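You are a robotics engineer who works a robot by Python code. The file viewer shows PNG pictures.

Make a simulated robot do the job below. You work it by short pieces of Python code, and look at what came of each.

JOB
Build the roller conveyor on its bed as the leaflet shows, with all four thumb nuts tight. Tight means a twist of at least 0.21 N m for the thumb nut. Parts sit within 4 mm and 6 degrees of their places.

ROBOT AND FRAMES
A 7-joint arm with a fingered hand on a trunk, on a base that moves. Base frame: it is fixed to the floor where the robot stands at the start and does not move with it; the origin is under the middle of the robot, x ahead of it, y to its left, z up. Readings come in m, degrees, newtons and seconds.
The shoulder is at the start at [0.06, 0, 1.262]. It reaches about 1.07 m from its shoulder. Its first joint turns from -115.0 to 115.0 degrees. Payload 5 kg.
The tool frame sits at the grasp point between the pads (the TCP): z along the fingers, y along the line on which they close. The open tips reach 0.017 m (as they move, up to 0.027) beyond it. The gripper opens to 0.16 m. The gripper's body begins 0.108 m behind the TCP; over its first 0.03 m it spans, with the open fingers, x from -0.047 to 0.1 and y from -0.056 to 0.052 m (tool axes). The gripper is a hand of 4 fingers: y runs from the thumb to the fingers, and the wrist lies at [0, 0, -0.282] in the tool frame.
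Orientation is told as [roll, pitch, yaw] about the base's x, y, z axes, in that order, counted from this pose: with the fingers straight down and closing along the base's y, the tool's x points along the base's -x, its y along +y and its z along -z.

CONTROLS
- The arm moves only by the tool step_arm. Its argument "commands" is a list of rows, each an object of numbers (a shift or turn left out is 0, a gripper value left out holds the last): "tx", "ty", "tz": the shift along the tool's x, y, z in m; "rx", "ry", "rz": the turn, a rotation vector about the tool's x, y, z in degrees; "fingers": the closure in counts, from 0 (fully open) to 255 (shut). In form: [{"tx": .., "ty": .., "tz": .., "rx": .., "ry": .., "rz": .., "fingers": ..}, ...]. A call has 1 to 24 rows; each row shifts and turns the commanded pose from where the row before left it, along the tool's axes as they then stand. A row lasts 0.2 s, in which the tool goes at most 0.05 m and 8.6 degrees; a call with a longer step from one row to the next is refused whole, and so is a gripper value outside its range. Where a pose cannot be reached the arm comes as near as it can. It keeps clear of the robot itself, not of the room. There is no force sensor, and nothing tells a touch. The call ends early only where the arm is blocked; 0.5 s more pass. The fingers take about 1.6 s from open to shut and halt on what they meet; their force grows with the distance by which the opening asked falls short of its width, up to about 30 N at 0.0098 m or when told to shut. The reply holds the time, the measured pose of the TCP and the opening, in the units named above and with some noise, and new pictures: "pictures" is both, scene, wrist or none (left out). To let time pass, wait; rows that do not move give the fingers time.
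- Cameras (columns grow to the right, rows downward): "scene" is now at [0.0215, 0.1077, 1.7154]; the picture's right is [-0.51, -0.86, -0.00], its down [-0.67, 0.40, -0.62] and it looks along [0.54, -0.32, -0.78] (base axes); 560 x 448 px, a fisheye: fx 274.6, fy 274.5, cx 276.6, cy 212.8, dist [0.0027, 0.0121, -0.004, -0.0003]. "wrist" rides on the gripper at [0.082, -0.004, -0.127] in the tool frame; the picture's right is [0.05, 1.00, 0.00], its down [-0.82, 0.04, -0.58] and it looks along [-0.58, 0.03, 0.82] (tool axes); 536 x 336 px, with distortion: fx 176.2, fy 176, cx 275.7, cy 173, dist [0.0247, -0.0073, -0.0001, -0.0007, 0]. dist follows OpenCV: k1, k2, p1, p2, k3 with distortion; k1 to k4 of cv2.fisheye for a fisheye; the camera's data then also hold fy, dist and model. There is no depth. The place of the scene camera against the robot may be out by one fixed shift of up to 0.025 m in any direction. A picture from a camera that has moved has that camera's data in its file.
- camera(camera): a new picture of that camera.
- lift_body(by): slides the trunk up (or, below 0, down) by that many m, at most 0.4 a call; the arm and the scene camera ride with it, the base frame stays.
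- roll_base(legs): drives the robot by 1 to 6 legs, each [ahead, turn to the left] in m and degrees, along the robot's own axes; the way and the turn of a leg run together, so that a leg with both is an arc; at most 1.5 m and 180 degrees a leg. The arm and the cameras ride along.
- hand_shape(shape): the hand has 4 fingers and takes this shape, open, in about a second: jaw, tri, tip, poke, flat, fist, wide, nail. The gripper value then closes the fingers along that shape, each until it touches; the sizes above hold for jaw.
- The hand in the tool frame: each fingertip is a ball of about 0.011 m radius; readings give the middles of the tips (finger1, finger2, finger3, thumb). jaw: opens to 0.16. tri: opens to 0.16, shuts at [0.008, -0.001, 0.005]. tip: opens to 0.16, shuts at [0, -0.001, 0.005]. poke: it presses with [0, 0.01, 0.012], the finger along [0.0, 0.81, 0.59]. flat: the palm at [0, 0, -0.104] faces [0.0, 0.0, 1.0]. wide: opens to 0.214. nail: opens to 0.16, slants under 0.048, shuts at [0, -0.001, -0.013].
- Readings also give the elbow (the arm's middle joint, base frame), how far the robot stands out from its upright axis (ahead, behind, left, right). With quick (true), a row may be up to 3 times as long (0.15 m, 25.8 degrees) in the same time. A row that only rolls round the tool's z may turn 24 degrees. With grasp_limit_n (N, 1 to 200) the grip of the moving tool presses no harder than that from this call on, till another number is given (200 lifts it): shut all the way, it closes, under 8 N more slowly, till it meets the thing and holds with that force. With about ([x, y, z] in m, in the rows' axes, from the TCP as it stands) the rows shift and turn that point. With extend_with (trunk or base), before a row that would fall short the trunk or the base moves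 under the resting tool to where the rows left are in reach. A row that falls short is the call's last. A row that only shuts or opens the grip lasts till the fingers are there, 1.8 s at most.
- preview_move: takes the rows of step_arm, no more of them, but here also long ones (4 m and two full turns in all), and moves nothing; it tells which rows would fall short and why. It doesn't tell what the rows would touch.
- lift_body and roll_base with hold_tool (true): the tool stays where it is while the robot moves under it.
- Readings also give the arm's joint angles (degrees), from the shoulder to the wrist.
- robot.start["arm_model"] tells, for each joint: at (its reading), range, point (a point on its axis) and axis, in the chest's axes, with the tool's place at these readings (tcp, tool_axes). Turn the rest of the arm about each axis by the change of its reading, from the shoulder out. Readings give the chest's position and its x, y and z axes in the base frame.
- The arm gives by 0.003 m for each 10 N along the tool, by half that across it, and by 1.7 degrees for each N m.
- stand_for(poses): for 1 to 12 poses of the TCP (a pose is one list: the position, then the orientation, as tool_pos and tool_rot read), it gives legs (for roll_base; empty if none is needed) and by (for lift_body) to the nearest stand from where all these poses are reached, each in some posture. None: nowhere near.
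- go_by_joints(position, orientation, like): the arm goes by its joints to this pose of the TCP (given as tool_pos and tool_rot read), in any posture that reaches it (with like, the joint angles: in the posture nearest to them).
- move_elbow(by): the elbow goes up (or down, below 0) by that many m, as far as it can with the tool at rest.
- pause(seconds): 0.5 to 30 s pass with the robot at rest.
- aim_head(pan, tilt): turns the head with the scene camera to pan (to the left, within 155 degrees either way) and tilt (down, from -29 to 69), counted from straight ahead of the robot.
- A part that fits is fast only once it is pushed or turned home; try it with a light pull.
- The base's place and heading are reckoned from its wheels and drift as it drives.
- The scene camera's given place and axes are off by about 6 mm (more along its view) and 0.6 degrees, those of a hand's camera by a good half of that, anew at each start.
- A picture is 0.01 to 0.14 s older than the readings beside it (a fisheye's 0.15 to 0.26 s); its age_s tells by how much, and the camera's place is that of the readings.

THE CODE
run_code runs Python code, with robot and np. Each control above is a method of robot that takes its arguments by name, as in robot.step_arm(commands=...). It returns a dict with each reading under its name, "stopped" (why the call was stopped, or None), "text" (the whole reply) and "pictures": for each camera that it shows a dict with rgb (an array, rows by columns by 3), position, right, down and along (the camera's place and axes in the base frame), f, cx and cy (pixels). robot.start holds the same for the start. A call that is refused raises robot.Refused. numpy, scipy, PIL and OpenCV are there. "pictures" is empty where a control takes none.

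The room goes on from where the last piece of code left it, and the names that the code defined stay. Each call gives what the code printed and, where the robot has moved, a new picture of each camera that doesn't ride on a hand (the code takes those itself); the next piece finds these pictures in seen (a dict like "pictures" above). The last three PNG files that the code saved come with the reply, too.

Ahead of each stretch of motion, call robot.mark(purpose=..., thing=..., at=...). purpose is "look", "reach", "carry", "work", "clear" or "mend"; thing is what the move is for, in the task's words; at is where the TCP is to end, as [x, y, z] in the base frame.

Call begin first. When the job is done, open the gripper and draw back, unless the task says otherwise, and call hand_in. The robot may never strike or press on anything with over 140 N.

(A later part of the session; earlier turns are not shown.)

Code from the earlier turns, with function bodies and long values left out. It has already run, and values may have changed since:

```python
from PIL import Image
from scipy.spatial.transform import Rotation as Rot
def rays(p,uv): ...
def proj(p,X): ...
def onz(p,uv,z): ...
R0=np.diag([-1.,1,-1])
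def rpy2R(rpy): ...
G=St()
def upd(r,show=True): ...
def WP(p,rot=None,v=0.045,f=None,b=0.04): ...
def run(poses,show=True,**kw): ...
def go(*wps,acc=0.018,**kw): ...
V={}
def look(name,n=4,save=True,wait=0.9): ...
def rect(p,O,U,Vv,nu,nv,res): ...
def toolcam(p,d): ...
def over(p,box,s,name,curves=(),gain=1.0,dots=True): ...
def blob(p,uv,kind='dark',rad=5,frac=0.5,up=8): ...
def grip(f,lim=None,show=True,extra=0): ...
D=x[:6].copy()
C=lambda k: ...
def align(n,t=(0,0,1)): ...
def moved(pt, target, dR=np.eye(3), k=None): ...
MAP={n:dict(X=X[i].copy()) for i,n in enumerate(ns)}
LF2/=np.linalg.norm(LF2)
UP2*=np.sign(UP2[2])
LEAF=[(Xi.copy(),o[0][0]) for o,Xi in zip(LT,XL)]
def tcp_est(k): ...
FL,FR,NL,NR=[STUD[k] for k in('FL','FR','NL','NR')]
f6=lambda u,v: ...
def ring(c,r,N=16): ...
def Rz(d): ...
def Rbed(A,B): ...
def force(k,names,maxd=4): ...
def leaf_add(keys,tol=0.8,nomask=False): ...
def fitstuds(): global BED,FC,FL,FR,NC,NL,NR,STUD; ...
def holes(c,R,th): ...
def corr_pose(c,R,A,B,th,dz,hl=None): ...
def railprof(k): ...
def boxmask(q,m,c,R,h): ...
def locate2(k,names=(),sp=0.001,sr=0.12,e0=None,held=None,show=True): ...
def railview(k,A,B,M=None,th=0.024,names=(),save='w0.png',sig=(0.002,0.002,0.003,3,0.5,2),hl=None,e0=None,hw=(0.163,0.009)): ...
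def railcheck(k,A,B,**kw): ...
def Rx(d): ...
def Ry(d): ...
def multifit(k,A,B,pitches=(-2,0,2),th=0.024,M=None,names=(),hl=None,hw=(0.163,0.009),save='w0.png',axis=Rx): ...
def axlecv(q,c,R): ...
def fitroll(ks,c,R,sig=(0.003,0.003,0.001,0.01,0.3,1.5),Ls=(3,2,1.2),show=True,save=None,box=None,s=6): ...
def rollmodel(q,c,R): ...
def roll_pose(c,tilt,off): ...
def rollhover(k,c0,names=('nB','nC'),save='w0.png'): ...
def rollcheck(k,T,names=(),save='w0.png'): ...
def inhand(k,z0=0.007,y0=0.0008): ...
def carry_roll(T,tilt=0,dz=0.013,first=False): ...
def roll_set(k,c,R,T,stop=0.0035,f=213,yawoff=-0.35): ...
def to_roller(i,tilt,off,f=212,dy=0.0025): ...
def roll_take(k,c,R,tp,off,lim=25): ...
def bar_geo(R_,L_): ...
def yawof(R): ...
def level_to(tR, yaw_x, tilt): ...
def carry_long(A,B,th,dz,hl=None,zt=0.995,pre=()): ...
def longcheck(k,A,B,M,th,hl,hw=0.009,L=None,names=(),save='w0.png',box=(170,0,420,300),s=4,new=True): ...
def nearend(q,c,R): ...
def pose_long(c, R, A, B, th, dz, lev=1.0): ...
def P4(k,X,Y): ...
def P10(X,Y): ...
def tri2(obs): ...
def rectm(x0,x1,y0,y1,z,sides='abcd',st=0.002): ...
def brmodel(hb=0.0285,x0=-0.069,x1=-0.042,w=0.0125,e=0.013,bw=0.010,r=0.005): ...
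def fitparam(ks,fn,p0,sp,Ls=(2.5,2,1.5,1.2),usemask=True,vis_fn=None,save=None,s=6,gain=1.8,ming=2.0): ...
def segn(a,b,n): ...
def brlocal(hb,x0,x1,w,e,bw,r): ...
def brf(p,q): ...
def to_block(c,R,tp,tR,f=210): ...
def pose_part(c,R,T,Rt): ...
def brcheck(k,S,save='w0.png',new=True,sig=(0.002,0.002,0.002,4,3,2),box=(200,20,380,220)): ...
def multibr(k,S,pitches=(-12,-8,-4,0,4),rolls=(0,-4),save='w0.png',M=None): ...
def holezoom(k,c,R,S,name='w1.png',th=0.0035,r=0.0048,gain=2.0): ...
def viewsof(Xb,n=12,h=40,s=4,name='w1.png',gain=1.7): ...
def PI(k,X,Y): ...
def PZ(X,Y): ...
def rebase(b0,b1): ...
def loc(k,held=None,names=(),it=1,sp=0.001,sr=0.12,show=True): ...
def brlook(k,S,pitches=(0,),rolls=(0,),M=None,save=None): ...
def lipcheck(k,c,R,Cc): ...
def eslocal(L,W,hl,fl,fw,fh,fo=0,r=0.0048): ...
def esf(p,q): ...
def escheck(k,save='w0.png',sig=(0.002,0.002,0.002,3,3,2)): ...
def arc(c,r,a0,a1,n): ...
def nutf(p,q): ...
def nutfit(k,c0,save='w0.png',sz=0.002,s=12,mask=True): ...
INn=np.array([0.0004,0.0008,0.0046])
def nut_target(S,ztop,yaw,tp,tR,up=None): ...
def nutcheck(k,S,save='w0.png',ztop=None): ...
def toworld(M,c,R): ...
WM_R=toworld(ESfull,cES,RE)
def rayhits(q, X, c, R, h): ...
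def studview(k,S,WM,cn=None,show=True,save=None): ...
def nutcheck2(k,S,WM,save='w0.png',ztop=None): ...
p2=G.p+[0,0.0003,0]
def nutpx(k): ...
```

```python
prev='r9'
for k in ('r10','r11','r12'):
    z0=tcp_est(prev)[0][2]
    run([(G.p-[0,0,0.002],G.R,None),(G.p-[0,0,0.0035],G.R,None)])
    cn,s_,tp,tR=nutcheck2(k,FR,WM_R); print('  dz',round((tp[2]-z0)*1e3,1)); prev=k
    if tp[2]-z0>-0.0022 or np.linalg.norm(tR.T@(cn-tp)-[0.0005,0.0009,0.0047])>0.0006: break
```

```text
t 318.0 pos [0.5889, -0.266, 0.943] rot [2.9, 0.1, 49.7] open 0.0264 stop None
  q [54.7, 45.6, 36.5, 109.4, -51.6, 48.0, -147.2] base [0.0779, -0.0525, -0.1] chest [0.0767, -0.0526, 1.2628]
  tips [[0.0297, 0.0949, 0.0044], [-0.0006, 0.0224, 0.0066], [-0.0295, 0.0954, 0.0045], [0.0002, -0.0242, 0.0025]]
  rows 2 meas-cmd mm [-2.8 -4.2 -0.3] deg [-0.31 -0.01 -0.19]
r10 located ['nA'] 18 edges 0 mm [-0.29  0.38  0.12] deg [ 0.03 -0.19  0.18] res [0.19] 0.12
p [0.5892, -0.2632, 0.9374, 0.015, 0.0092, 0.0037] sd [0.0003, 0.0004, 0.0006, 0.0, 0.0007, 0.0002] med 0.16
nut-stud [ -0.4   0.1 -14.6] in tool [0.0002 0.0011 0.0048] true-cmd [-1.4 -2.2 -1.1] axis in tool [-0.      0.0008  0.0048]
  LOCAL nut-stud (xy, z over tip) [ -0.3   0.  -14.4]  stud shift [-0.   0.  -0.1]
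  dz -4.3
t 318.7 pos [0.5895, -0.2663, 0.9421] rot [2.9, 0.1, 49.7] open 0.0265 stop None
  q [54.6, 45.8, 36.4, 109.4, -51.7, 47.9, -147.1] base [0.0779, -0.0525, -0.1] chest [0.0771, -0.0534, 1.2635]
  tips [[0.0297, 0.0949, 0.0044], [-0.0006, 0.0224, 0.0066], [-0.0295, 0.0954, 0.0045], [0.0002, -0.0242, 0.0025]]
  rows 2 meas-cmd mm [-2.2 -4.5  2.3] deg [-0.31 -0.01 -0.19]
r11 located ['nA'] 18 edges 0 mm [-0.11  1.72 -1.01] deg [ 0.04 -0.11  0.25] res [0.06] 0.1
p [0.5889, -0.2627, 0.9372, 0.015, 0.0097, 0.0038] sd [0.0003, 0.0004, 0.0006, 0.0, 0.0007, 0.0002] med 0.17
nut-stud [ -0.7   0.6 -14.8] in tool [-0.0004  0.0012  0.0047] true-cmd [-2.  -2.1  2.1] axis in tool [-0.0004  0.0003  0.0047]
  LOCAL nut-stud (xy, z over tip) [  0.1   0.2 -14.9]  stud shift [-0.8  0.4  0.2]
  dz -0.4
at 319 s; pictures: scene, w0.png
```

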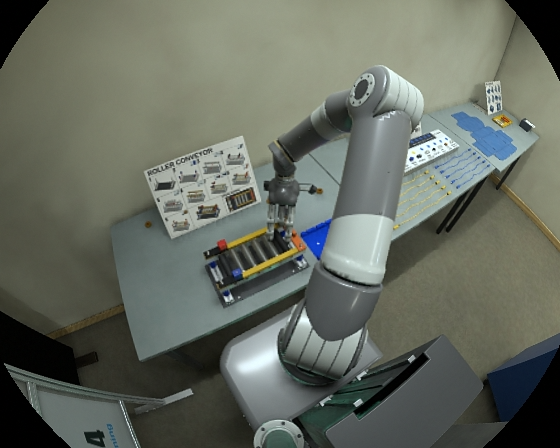

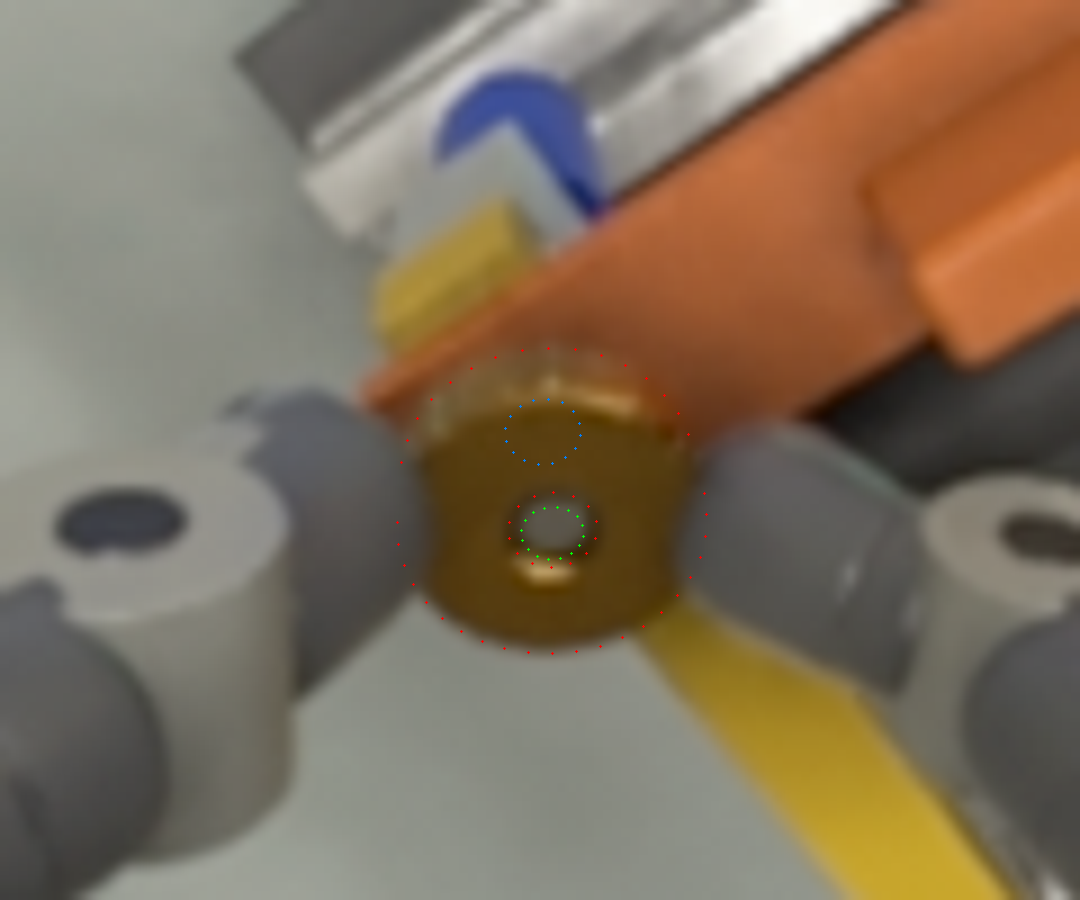

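```python
def rollrows(total,vmax=23.5,ramp=(9,17)):
    a=abs(total); r=list(ramp)
    while r and 2*sum(r)>a: r.pop()
    mid=a-2*sum(r); n=int(np.ceil(mid/vmax)) if mid>1e-6 else 0
    return [np.sign(total)*x for x in r+([mid/n]*n if n else [])+r[::-1]]
def roll(total,dz=0.0,fingers=None,show=True,**kw):
    # clockwise from above for total>0; dz along the tool (down>0)
    an=rollrows(total); rows=[{'rz':float(a),'tz':float(dz*a/total)} if dz else {'rz':float(a)} for a in an]
    if fingers is not None: rows[0]['fingers']=fingers; G.f=fingers
    r=robot.step_arm(commands=rows,**kw)
    G.p=G.p+G.R[:,2]*dz; G.R=G.R@Rz(total); G.last=r
    if r['stopped'] or 'short' in r['text']: print('!!',r['text'])
    if show: rep(r)
    return r
def rep(r):
    e=np.degrees(Rot.from_matrix(rpy2R(r['tool_rot'])@G.R.T).as_rotvec())
    print('t',r['clock'],'pos',r['tool_pos'],'rot',r['tool_rot'],'err',np.round((np.array(r['tool_pos'])-G.p)*1e3,1),np.round(e,2),'open',r['opening'],'q',r['joint angles'],'f2',r['fingertips'][1],'th',r['fingertips'][3])
dR=align(-tR[:,2]); piv=tp+tR@np.array([0,0,0.005])
p2,R2=moved(piv,piv+[0,0,0.0008],dR)
run([(p2,R2,None)],show=False); rep(G.last)
try: roll(276,0.0008)
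except robot.Refused as e: print('refused',e); roll(276)
look('r12',4,save=False,wait=0.3); loc('r12',(np.r_[FR[:2],0.93],np.eye(3),np.array([0.016,0.016,0.008]))); tp,tR=tcp_est('r12'); print(tp,tR.T@(np.r_[FR[:2],0.937]-tp))
over(V['r12'],(150,60,420,250),4,'w0.png',[(proj(C('r12'),ring(np.r_[FR[:2],0.938],0.003)[:,:3]),(0,255,0))],gain=1.3)
```

```text
t 319.2 pos [0.5892, -0.2659, 0.9422] rot [0.2, 0.1, 49.7] err [-2.4 -4.2  1.6] [-0.25 -0.   -0.2 ] open 0.0267 q [54.0, 44.3, 35.5, 111.7, -52.8, 44.0, -143.3] f2 [-0.0001, 0.0215, 0.0048] th [0.0002, -0.0242, 0.0025]
t 322.4 pos [0.5871, -0.2667, 0.9419] rot [0.3, -0.2, 133.5] err [-4.5 -5.   2.1] [-0.37  0.14 -0.4 ] open 0.0262 q [3.1, 41.4, -26.3, 111.8, 20.6, 39.8, 76.1] f2 [-0.0001, 0.0212, 0.0049] th [0.0002, -0.0242, 0.0025]
r12 located ['sFR'] 5 edges 33 mm [-0.08  2.59  0.71] deg [-0.12 -0.02  0.33] res [0.22] 0.25
[ 0.5894 -0.2629  0.9428] [0.0003 0.0001 0.0058]
at 322 s; pictures: scene, w0.png
```

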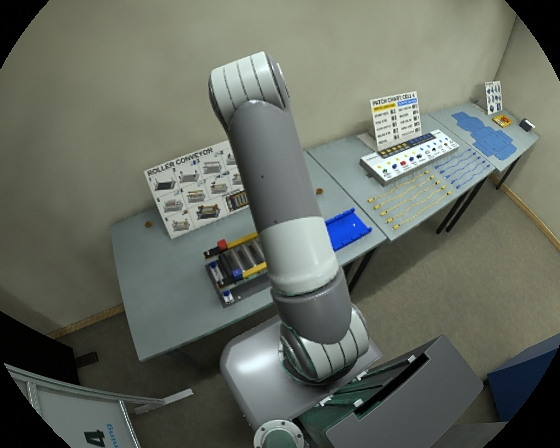

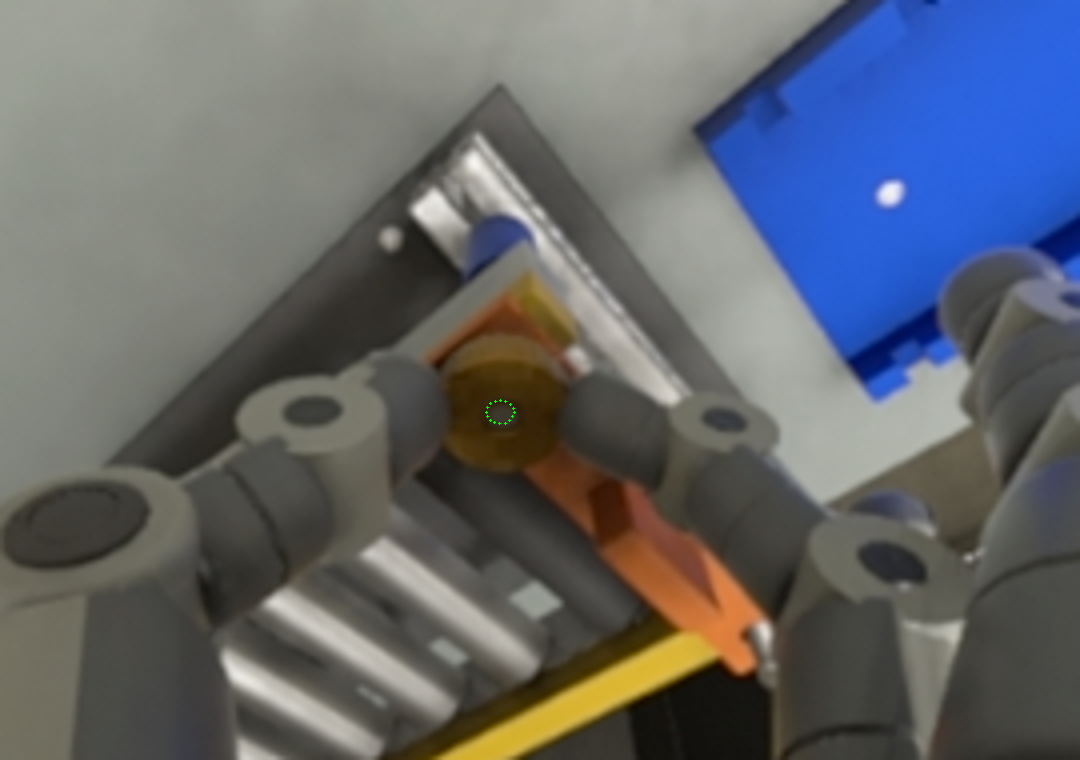

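```python
ims=[over(V[k],(250,137,300,187),14,None,[],gain=2.2) for k in ('r11','r12')]
I=Image.new('RGB',(1400,700)); I.paste(ims[0],(0,0)); I.paste(ims[1],(700,0)); I.save('w0.png')
def nutz(k,S,z0,save=None):
    def fn(p,q):
        c=np.r_[S[:2]+p[1:3],p[0]]; a=np.arctan2(*(q['position']-c)[[1,0]])
        return np.r_[arc(c,0.015,a+np.pi-0.9,a+np.pi+0.9,16),arc(c-[0,0,0.0088],0.015,a-0.9,a+0.9,16)]
    return fitparam([k],fn,[z0,0,0],[0.003,0.0003,0.0003],usemask=False,save=save,s=12)
for k in ('r11','r12'):
    s_=studview(k,FR,WM_R,np.r_[FR[:2],0.937],show=False); print(k,s_,nutz(k,s_,0.937)[0]-s_[2])
```

```text
p [0.9374, -0.0001, -0.0] sd [0.0004, 0.0002, 0.0003] med 0.09
r11 [ 0.5888 -0.2629  0.9182] 0.019197563733931444
p [0.9363, 0.0003, -0.0002] sd [0.0005, 0.0002, 0.0003] med 0.28
r12 [ 0.5878 -0.2619  0.9187] 0.01754113261676793
at 322 s; pictures: w0.png
```

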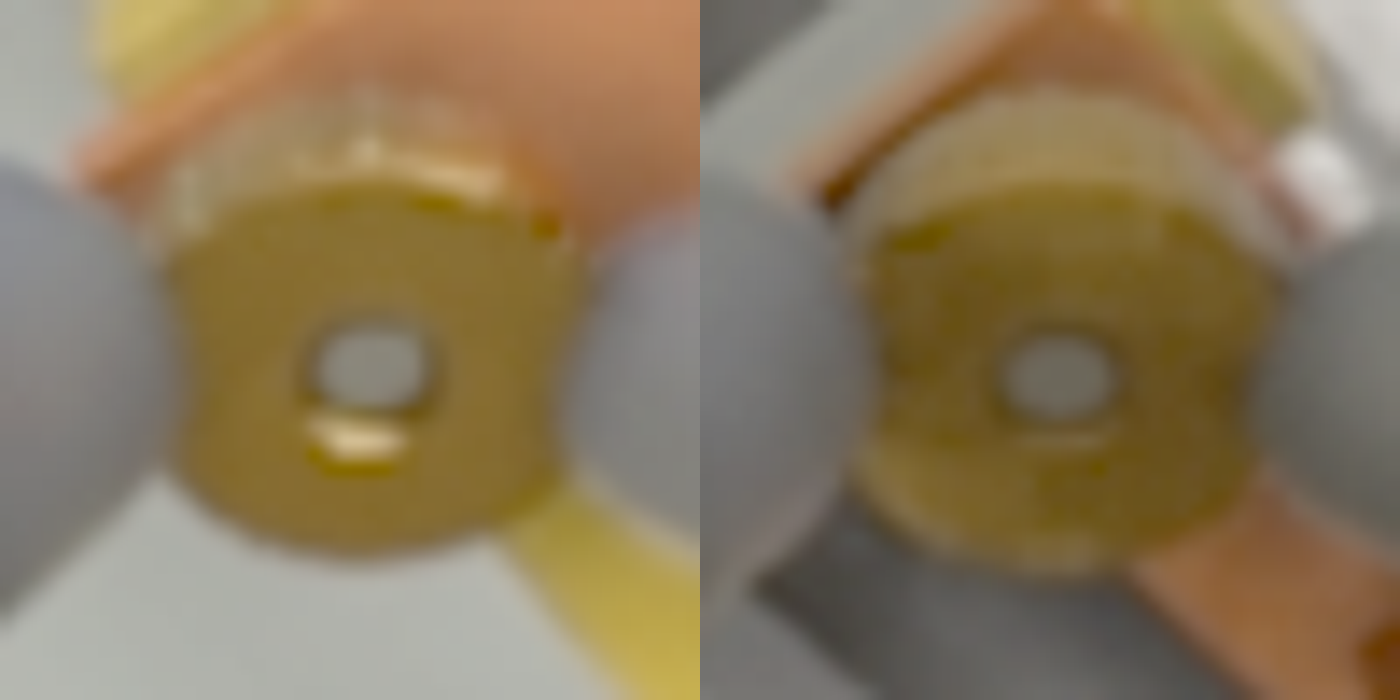

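```python
def axis_look(k,S,WM,ztop,save='w0.png'):
    look(k,4,save=False,wait=0.25); loc(k,(np.r_[S[:2],ztop-0.007],np.eye(3),np.array([0.016,0.016,0.008])),show=False); tp,tR=tcp_est(k)
    s_=studview(k,S,WM,np.r_[S[:2],ztop],show=False); q=C(k)
    # nut's top face and the stud's tip, both on the stud's axis
    def fn(p,q):
        c=np.r_[p[0],p[1],p[2]]; a=np.arctan2(*(q['position']-c)[[1,0]])
        return np.r_[arc(c,0.015,a+np.pi-1.3,a+np.pi+1.3,22),arc(c-[0,0,0.0088],0.015,a-1.3,a+1.3,22)]
    p=fitparam([k],fn,[s_[0],s_[1],ztop+s_[2]-0.918],[0.0003,0.0003,0.003],usemask=False)
    print('  nut top over plate',round((p[2]-s_[2])*1e3,1),'stud shift',np.round((s_-np.r_[S[:2],0.918])*1e3,1),'axis in tool',np.round(tR.T@(np.r_[s_[:2],tp[2]-0.005]-tp),4),'tcp over plate',round((tp[2]-s_[2])*1e3,1))
    if save: over(V[k],(205,105,345,215),8,save,[(proj(q,fn(p,q)[:,:3]),(255,0,0)),(proj(q,ring(s_+[0,0,0.020],0.003)[:,:3]),(0,255,0))],gain=1.6)
    return p,s_,tp,tR
grip(202,show=False)
Rt=Rz(177.6)@Rx(3)@R0; dR=Rt@tR.T
piv=tp+tR@np.array([0,0,0.005])
p2,R2=moved(piv,np.r_[piv[:2],0.9315],dR)
go(WP(p2,R2),show=False); rep(G.last)
pn,s_,tp,tR=axis_look('r13',FR,WM_R,0.936)
```

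```text
t 325.4 pos [0.5879, -0.2645, 0.9333] rot [2.4, -0.5, 177.5] err [-2.2 -4.1 -0.1] [ 0.05  0.3  -0.28] open 0.0328 q [9.3, 39.9, -16.9, 112.8, 8.5, 33.8, 46.0] f2 [-0.0008, 0.0246, 0.0053] th [-0.0002, -0.0274, 0.0024]
p [0.5878, -0.263, 0.936] sd [0.0003, 0.0002, 0.0005] med 0.27
  nut top over plate 17.8 stud shift [-2.2  0.7  0.1] axis in tool [-0.0004  0.0012  0.0051] tcp over plate 14.4
at 325 s; pictures: scene, w0.png
```

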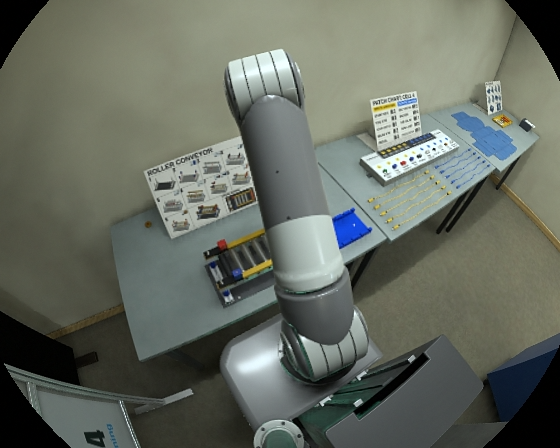

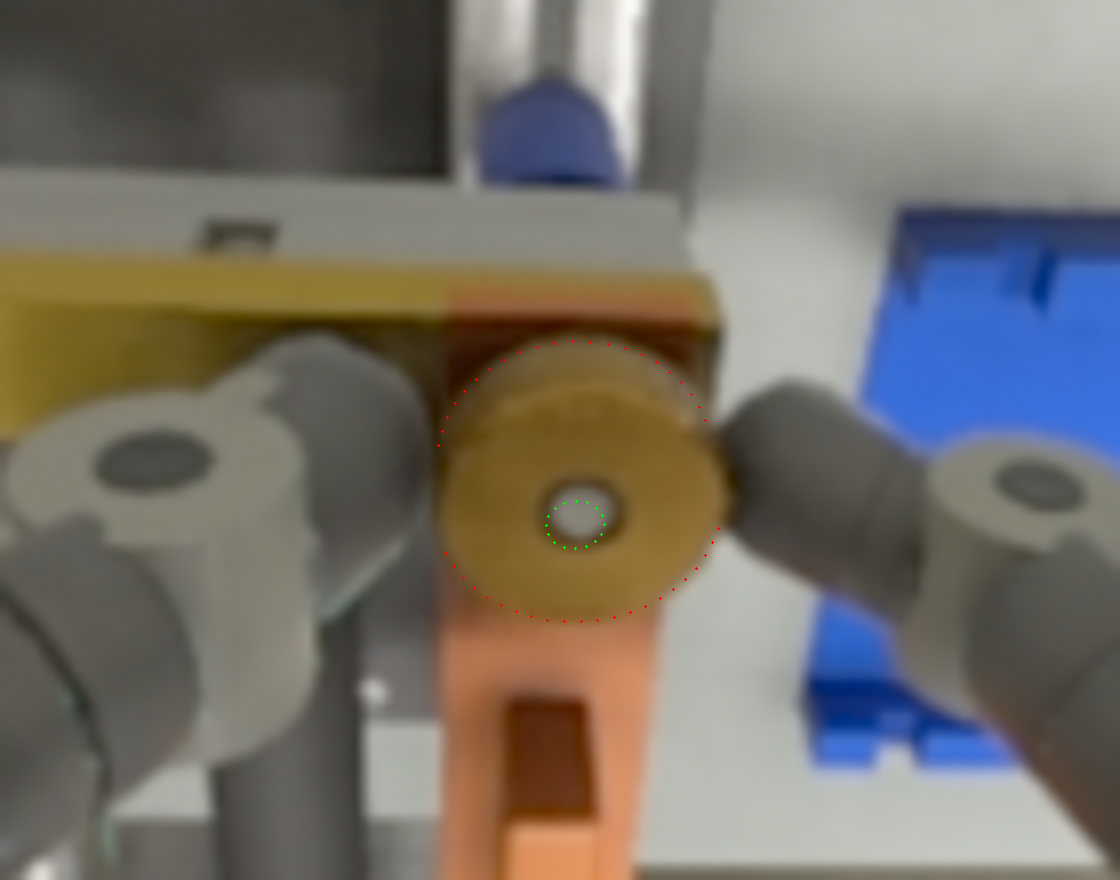

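```python
def swipe_path(ncyc,delta=0.0015,th=55,h=0.0265):
    rf,rt=0.0249-delta,0.0257-delta; P=[]
    F=lambda a:(rf*np.sin(np.radians(a)),rf*np.cos(np.radians(a))-h); T=lambda a:(-rt*np.sin(np.radians(a)),-rt*np.cos(np.radians(a))+h)
    mid=lambda a,b:((a[0]+b[0])/2,(a[1]+b[1])/2)
    for i in range(ncyc):
        P+=[F(-th/2),F(-th),mid(F(-th),T(th)),T(th),T(th/2),T(0),T(-th/2),T(-th),mid(T(-th),F(th)),F(th),F(th/2),F(0)]
    return P
def swipe(ncyc,cen,dz=0.0,**kw):
    # cen: commanded position at which the tips are centred on the nut
    ex=G.R[:,0].copy(); ex[2]=0; ex/=np.linalg.norm(ex); ey=G.R[:,1].copy(); ey[2]=0; ey/=np.linalg.norm(ey)
    P=swipe_path(ncyc,**kw); P=[P[-1]]+P[:-1]+[(0,0)]
    n=len(P); poses=[(cen+ex*x+ey*y-np.array([0,0,dz*(i+1)/n]),G.R,None) for i,(x,y) in enumerate(P)]
    if len(poses)>24: poses=poses[1:] if len(poses)==25 else poses
    run(poses,show=False); rep(G.last)
def centre(s_,tp,tR,h):
    d=np.r_[s_[:2],0]-(tp+tR@np.array([0.0003,0.0005,0.005]))*[1,1,0]; d[2]=s_[2]+h-tp[2]; return G.p+d
cen=centre(s_,tp,tR,0.0172); print(cen-G.p)
run([(cen,G.R,None)],show=False)
swipe(2,cen)
pn,s_,tp,tR=axis_look('r14',FR,WM_R,0.934)
```

```text
[-0.0007 -0.0006  0.0028]
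t 331.2 pos [0.5892, -0.2658, 0.9364] rot [2.4, -0.3, 177.5] err [-0.2 -4.8  0.2] [ 0.04  0.1  -0.28] open 0.0332 q [8.8, 39.6, -17.6, 112.9, 9.1, 34.1, 45.4] f2 [0.0001, 0.0281, 0.0066] th [-0.0001, -0.0302, 0.0042]
p [0.5878, -0.2641, 0.935] sd [0.0003, 0.0001, 0.0005] med 0.18
  nut top over plate 17.2 stud shift [-2.  -1.1 -0.2] axis in tool [-0.0001  0.0023  0.0051] tcp over plate 16.9
at 331 s; pictures: scene, w0.png
```

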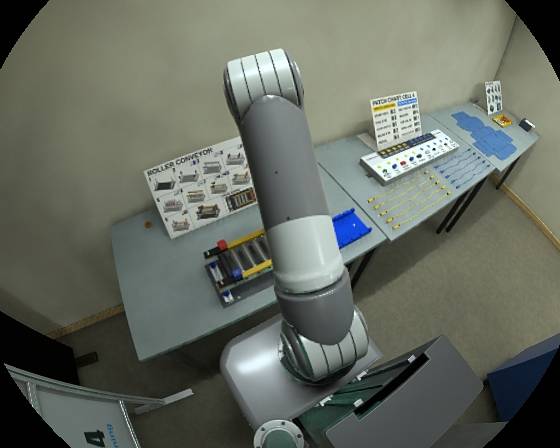

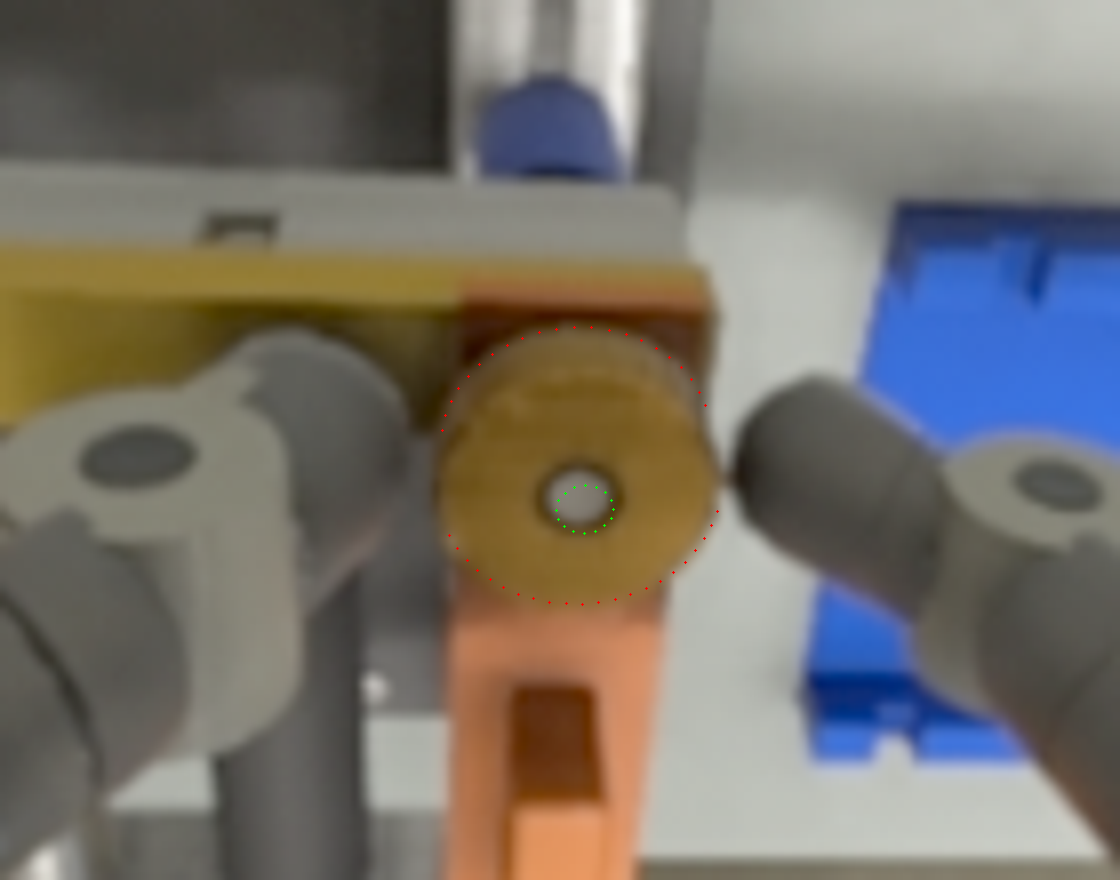

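```python
def tipoff(k,c0,rad=None):
    q=C(k); uv=proj(q,c0)[0]
    # grey tip against brass: low saturation
    g=lambda im: im[...,2]-0.5*im[...,0]+0*im[...,1]
    t,rr=blob(V[k],uv,g,7)
    return t,rr
for k,z in (('r13',0.936),('r14',0.935)):
    q=C(k); s0=studview(k,FR,WM_R,np.r_[FR[:2],z],show=False); t,rr=tipoff(k,s0+[0,0,0.0195])
    ax=np.array(onz(q,t[None],s0[2]+0.020)).reshape(3)
    def fn(p,q):
        c=np.r_[ax[:2],p[0]]; a=np.arctan2(*(q['position']-c)[[1,0]])
        return np.r_[arc(c,p[1],a+np.pi-1.0,a+np.pi+1.0,22),arc(c-[0,0,0.0088],p[1],a-1.0,a+1.0,22)]
    p=fitparam([k],fn,[z,0.015],[0.003,0.001],usemask=False); print(k,t,rr,'protrusion mm',round((ax[2]-p[0])*1e3,2))
ims=[over(V[k],(253,142,303,192),14,None,[],gain=1.8) for k in ('r13','r14')]
I=Image.new('RGB',(1400,700)); I.paste(ims[0],(0,0)); I.paste(ims[1],(700,0)); I.save('w0.png')
```

```text
p [0.9378, 0.015] sd [0.0002, 0.0001] med 0.09
r13 [277.2448 168.5539] 3.428931527591907 protrusion mm 0.36
p [0.9376, 0.015] sd [0.0002, 0.0001] med 0.1
r14 [276.7957 166.6538] 3.492881490458573 protrusion mm 0.19
at 331 s; pictures: w0.png
```

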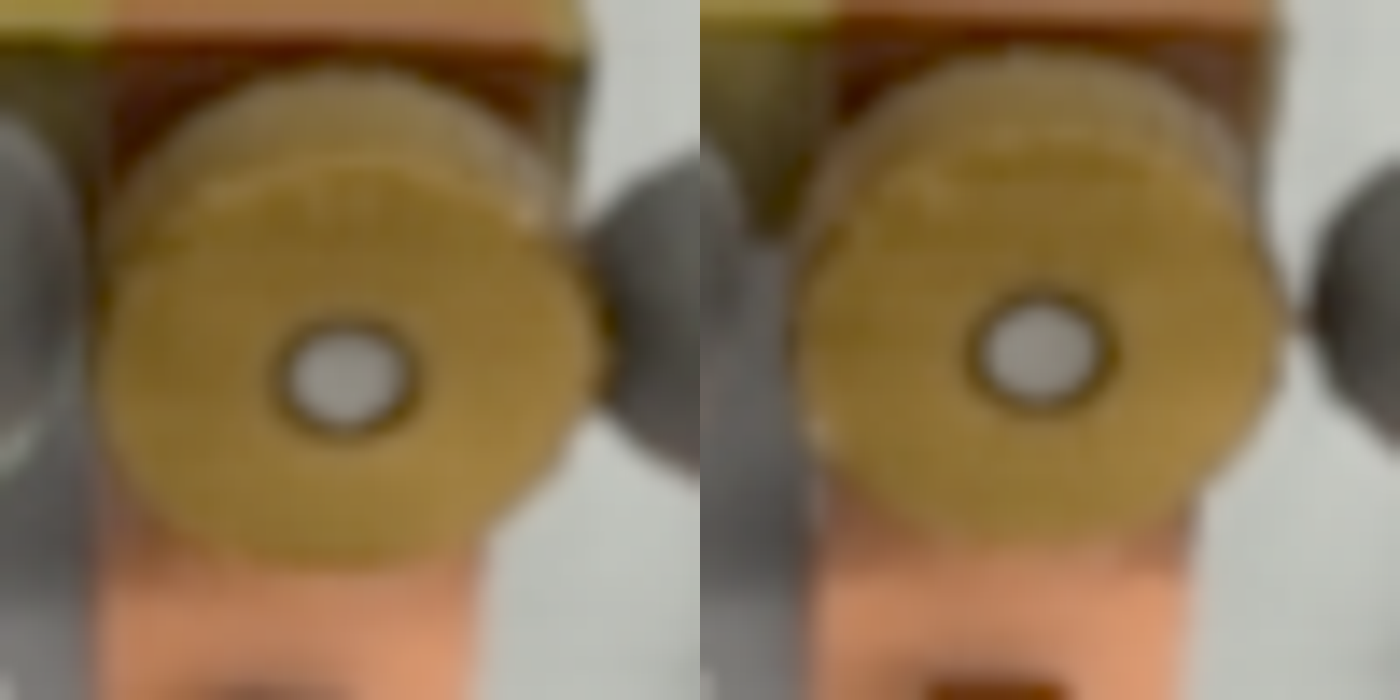

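```python
Rt=Rz(177.6)@R0; dR=Rt@tR.T
piv=tp+tR@np.array([0.0,0.0005,0.005])
p2,R2=moved(piv,np.r_[s_[:2],s_[2]+0.0185],dR)
run([(p2,R2,None)],show=False)
roll(-230)
pn,s_,tp,tR=axis_look('r15',FR,WM_R,0.936,save=None)
cen=centre(s_,tp,tR,0.0212); print(cen-G.p)
run([(cen,G.R,None)],show=False)
grip(255,20,show=False); r=upd(robot.pause(seconds=0.6),False); rep(r)
pn,s_,tp,tR=axis_look('r16',FR,WM_R,0.936,save=None)
run([(G.p+[0,0,0.003],G.R,None)]*2,show=False); rep(G.last)
pn,s_,tp,tR=axis_look('r17',FR,WM_R,0.936,save=None)
ims=[over(V[k],(250,137,300,187),9,None,[],gain=2.0) for k in ('r15','r16','r17')]
I=Image.new('RGB',(1350,450))
for i,m in enumerate(ims): I.paste(m,(450*i,0))
I.save('w0.png')
```

```text
t 334.7 pos [0.5887, -0.2675, 0.943] rot [-0.2, 0.3, 47.6] err [-0.5 -4.4  0.2] [-0.32  0.07 -0.09] open 0.0336 q [53.7, 43.5, 34.9, 112.5, -52.8, 43.0, -140.6] f2 [0.0001, 0.0281, 0.0066] th [-0.0001, -0.0302, 0.0042]
p [0.5882, -0.2632, 0.9372] sd [0.0002, 0.0002, 0.0004] med 0.16
  nut top over plate 19.5 stud shift [-1.5  0.1 -0.3] axis in tool [-0.0011  0.0012  0.005 ] tcp over plate 23.6
[ 0.0004  0.0014 -0.0024]
t 337.1 pos [0.588, -0.2658, 0.9402] rot [-0.1, 0.3, 47.3] err [-1.6 -4.1 -0.2] [-0.25  0.15 -0.39] open 0.0257 q [53.3, 43.9, 34.6, 112.4, -52.9, 42.7, -139.9] f2 [-0.0006, 0.0219, 0.0062] th [-0.0001, -0.0255, 0.0039]
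p [0.588, -0.2641, 0.9381] sd [0.0002, 0.0002, 0.0004] med 0.12
  nut top over plate 19.6 stud shift [-1.7 -0.9  0.5] axis in tool [0.0012 0.0006 0.005 ] tcp over plate 19.4
t 337.6 pos [0.5872, -0.2665, 0.9399] rot [0.0, 0.3, 47.3] err [-2.4 -4.8 -3.5] [-0.18  0.22 -0.39] open 0.0257 q [53.4, 43.8, 34.7, 112.4, -52.8, 42.9, -140.1] f2 [-0.0006, 0.0219, 0.0062] th [-0.0001, -0.0255, 0.0039]
p [0.5884, -0.2636, 0.9373] sd [0.0002, 0.0002, 0.0004] med 0.12
  nut top over plate 19.3 stud shift [-1.3 -0.3  0. ] axis in tool [0.0003 0.0007 0.005 ] tcp over plate 21.0
at 338 s; pictures: scene, w0.png
```

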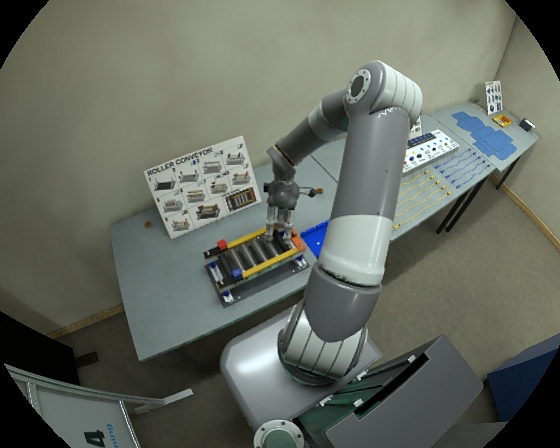

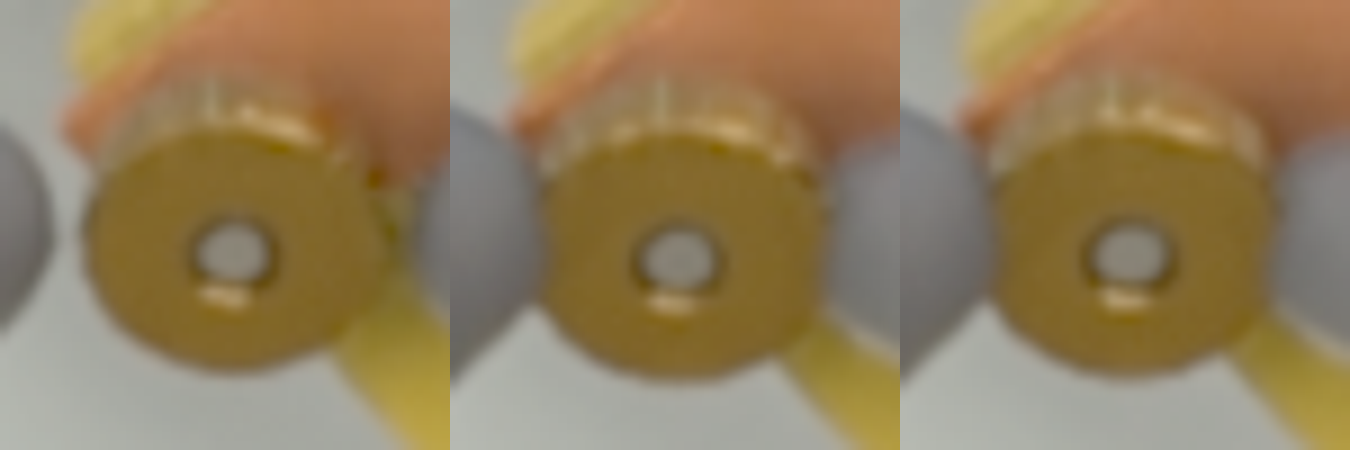

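```python
def protr(k,S,z0=0.936,show=True):
    q=C(k); t,rr=tipoff(k,np.r_[S[:2],0.938]); 
    for it in range(2): t,rr=blob(V[k],t,lambda im: im[...,2]-0.5*im[...,0],7)
    ax=np.array(onz(q,t[None],0.938)).reshape(3)
    def fn(p,q):
        c=np.r_[ax[:2]+p[2:4],p[0]]; a=np.arctan2(*(q['position']-c)[[1,0]])
        return np.r_[arc(c,p[1],a+np.pi-0.9,a+np.pi+0.9,22),arc(c-[0,0,0.0088],p[1],a-0.9,a+0.9,22)]
    import io,contextlib
    with contextlib.redirect_stdout(io.StringIO()): p=fitparam([k],fn,[z0,0.015,0,0],[0.004,0.0004,1e-5,1e-5],usemask=False)
    if show: print(k,'tip px',np.round(t,2),'r',round(rr,2),'protrusion mm',round((0.938-p[0])*1e3,2),'R',round(p[1]*1e3,2))
    return 0.938-p[0],ax
for k in ('r11','r12','r13','r14','r15','r16','r17'): protr(k,FR)
run([(G.p-[0,0,0.003],G.R,None)],show=False)
roll(274,0.001)
look('r18',4,save=False,wait=0.3); loc('r18',(np.r_[FR[:2],0.93],np.eye(3),np.array([0.016,0.016,0.008])),show=False); protr('r18',FR)
ims=[over(V[k],(250,137,300,187),14,None,[],gain=2.2) for k in ('r12','r18')]
I=Image.new('RGB',(1400,700)); I.paste(ims[0],(0,0)); I.paste(ims[1],(700,0)); I.save('w0.png')
```

```text
r11 tip px [276.14 162.66] r 3.38 protrusion mm -0.77 R 14.98
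r12 tip px [275.24 163.51] r 3.31 protrusion mm 0.01 R 15.2
r13 tip px [277.25 168.56] r 3.43 protrusion mm 0.35 R 15.06
r14 tip px [276.8  166.65] r 3.49 protrusion mm 0.18 R 15.03
r15 tip px [275.47 164.57] r 3.38 protrusion mm 1.03 R 15.49
r16 tip px [275.01 165.28] r 3.52 protrusion mm -0.08 R 14.87
r17 tip px [275.22 164.78] r 3.48 protrusion mm -0.06 R 14.87
t 341.4 pos [0.5882, -0.267, 0.9394] rot [0.5, 0.0, 133.3] err [-1.4 -5.3  0. ] [-0.31  0.38 -0.39] open 0.0244 q [2.9, 41.5, -26.2, 112.2, 21.1, 38.9, 76.4] f2 [-0.0006, 0.0219, 0.0062] th [-0.0002, -0.0238, 0.0038]
r18 tip px [275.82 164.25] r 3.42 protrusion mm 0.49 R 15.14
at 341 s; pictures: scene, w0.png
```

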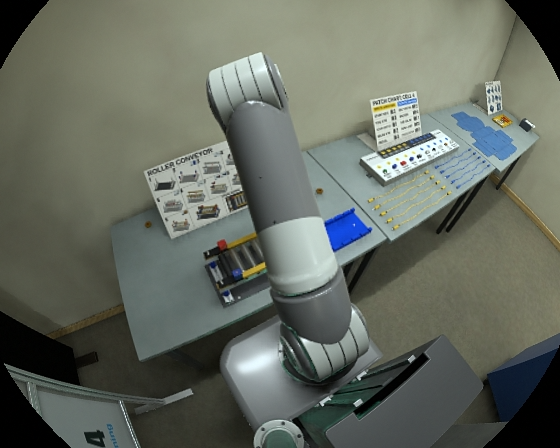

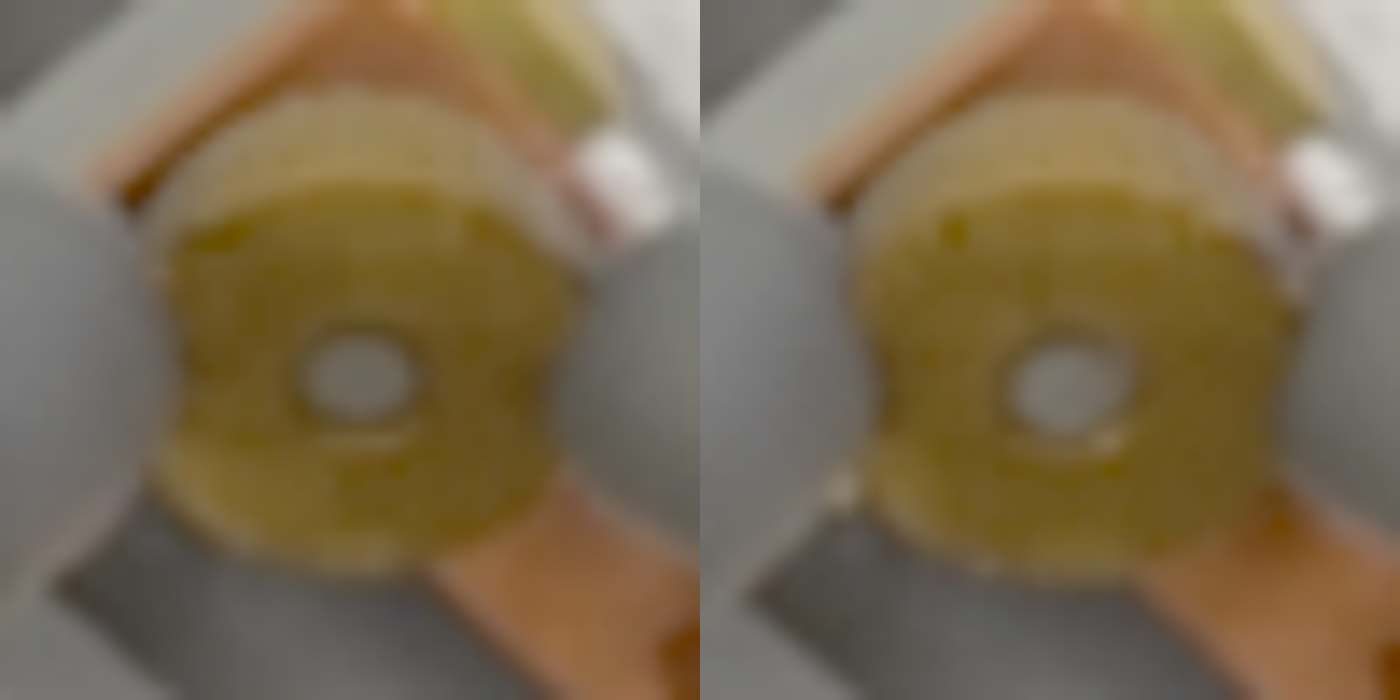

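```python
print(LF2,UP2,[np.round(a[0],3).tolist() for a in LEAF][:4])
X0=LEAF[0][0]; nrm=np.cross(LF2,UP2)
q=C('o1'); d=np.array(rays(q,np.array([[370+600/7,560/7]]))).reshape(3); Xc=q['position']+d*((X0-q['position'])@nrm)/(d@nrm); print(Xc)
ims=[]
for k in ('o1','o2'):
    im,uv=rect(C(k),Xc-0.04*LF2-0.03*UP2,LF2,UP2,640,480,0.000125); ims.append(Image.fromarray(np.clip(255*(im[::-1,::-1]/255.)**0.8,0,255).astype(np.uint8)))
I=Image.new('RGB',(1280,480)); I.paste(ims[0],(0,0)); I.paste(ims[1],(640,0)); I.save('w0.png')
```

```text
[ 0.0392  0.9992 -0.0053] [ 0.5002 -0.015   0.8658] [[0.821, -0.155, 0.83], [0.812, -0.158, 0.817], [0.945, -0.153, 1.045], [0.808, -0.249, 0.817]]
[ 0.8341 -0.0873  0.8487]
at 341 s; pictures: w0.png
```

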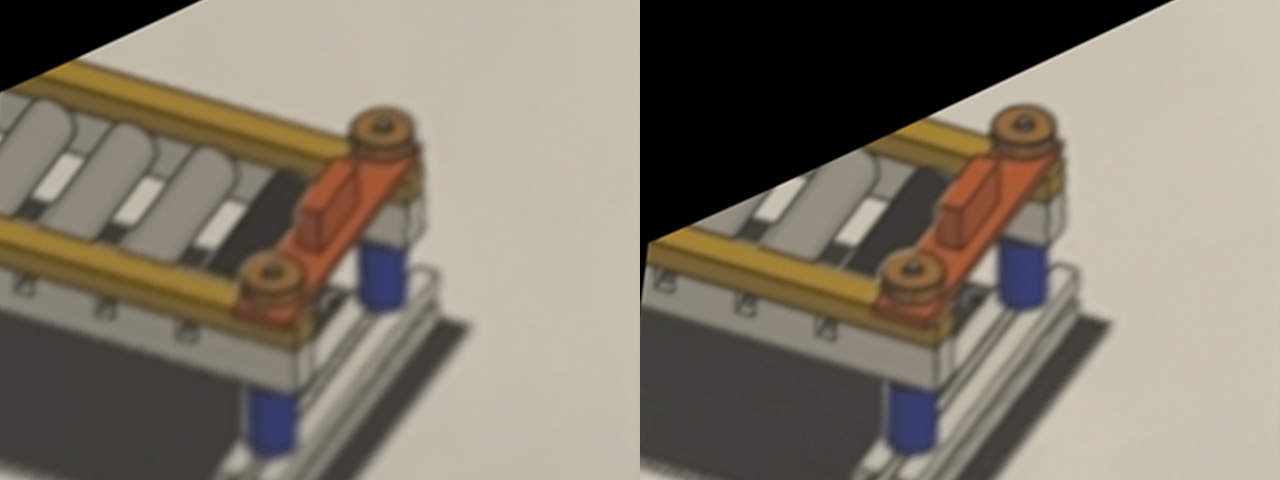

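```python
acc=[]
for k in ('o2','o1'):
    im,uv=rect(C(k),Xc-0.016*LF2-0.016*UP2,LF2,UP2,700,900,0.000045); acc.append(Image.fromarray(np.clip(255*(im[::-1,::-1]/255.)**0.7,0,255).astype(np.uint8)))
I=Image.new('RGB',(1400,900)); I.paste(acc[0],(0,0)); I.paste(acc[1],(700,0)); I.save('w0.png')
info=viewsof(MAP['nA']['X'],8,16,11,'w1.png',gain=1.5)
```

```text
r3 0.208 [ 0.628 -0.364  0.943] [309. 215.]
r1 0.228 [ 0.625 -0.366  0.97 ] [305. 201.]
a2 0.288 [ 0.677 -0.197  1.049] [169.  32.]
p3 0.328 [ 0.874 -0.597  0.957] [302. 263.]
b6 0.332 [ 0.506 -0.271  0.991] [237. 240.]
r10 0.349 [ 0.545 -0.333  1.067] [157. 162.]
p2 0.365 [ 0.874 -0.599  1.025] [298. 229.]
r5 0.369 [ 0.542 -0.331  1.092] [161. 155.]
at 341 s; pictures: w0.png, w1.png
```

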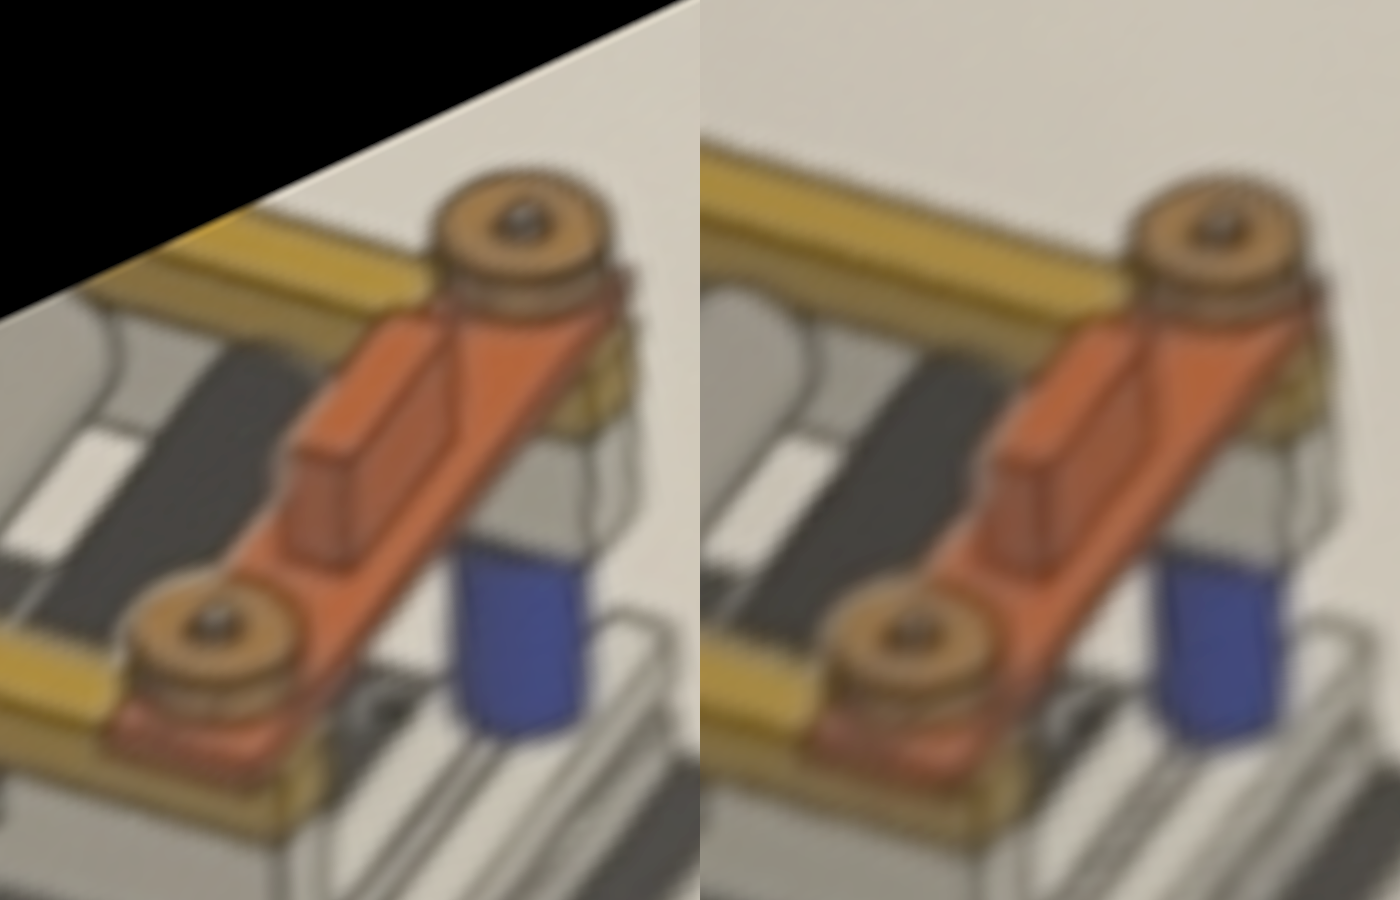

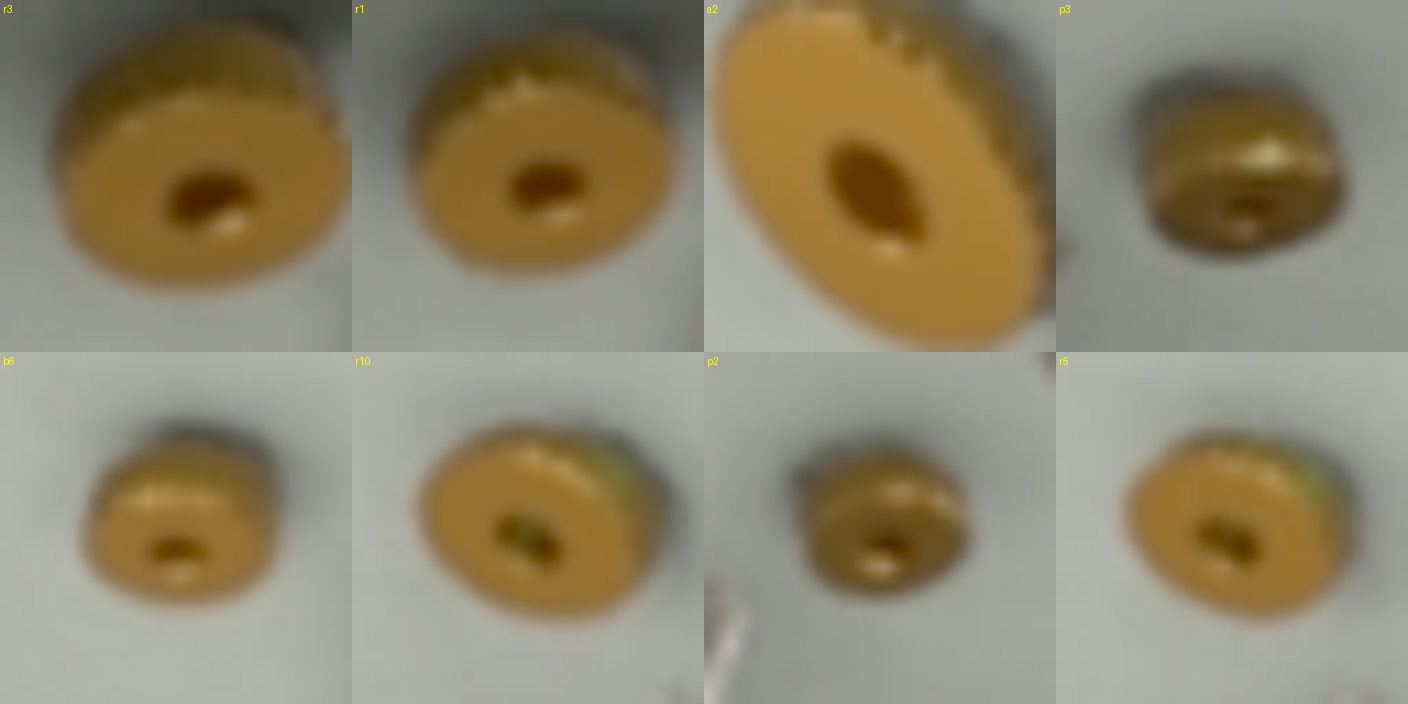

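```python
k='r1'; tq=toolcam(V[k],D); print(V[k]['tips'])
over(V[k],(120,130,390,260),5,'w0.png',[(proj(tq,V[k]['tips'][[1,3]]+[0,0.0015,0]),(255,0,0))],gain=1.7)
```

```text
[[ 0.0308  0.1246 -0.0155]
 [ 0.0002  0.0322  0.0053]
 [-0.0311  0.1244 -0.0148]
 [ 0.0003 -0.0344  0.0043]]
at 341 s; pictures: w0.png
```

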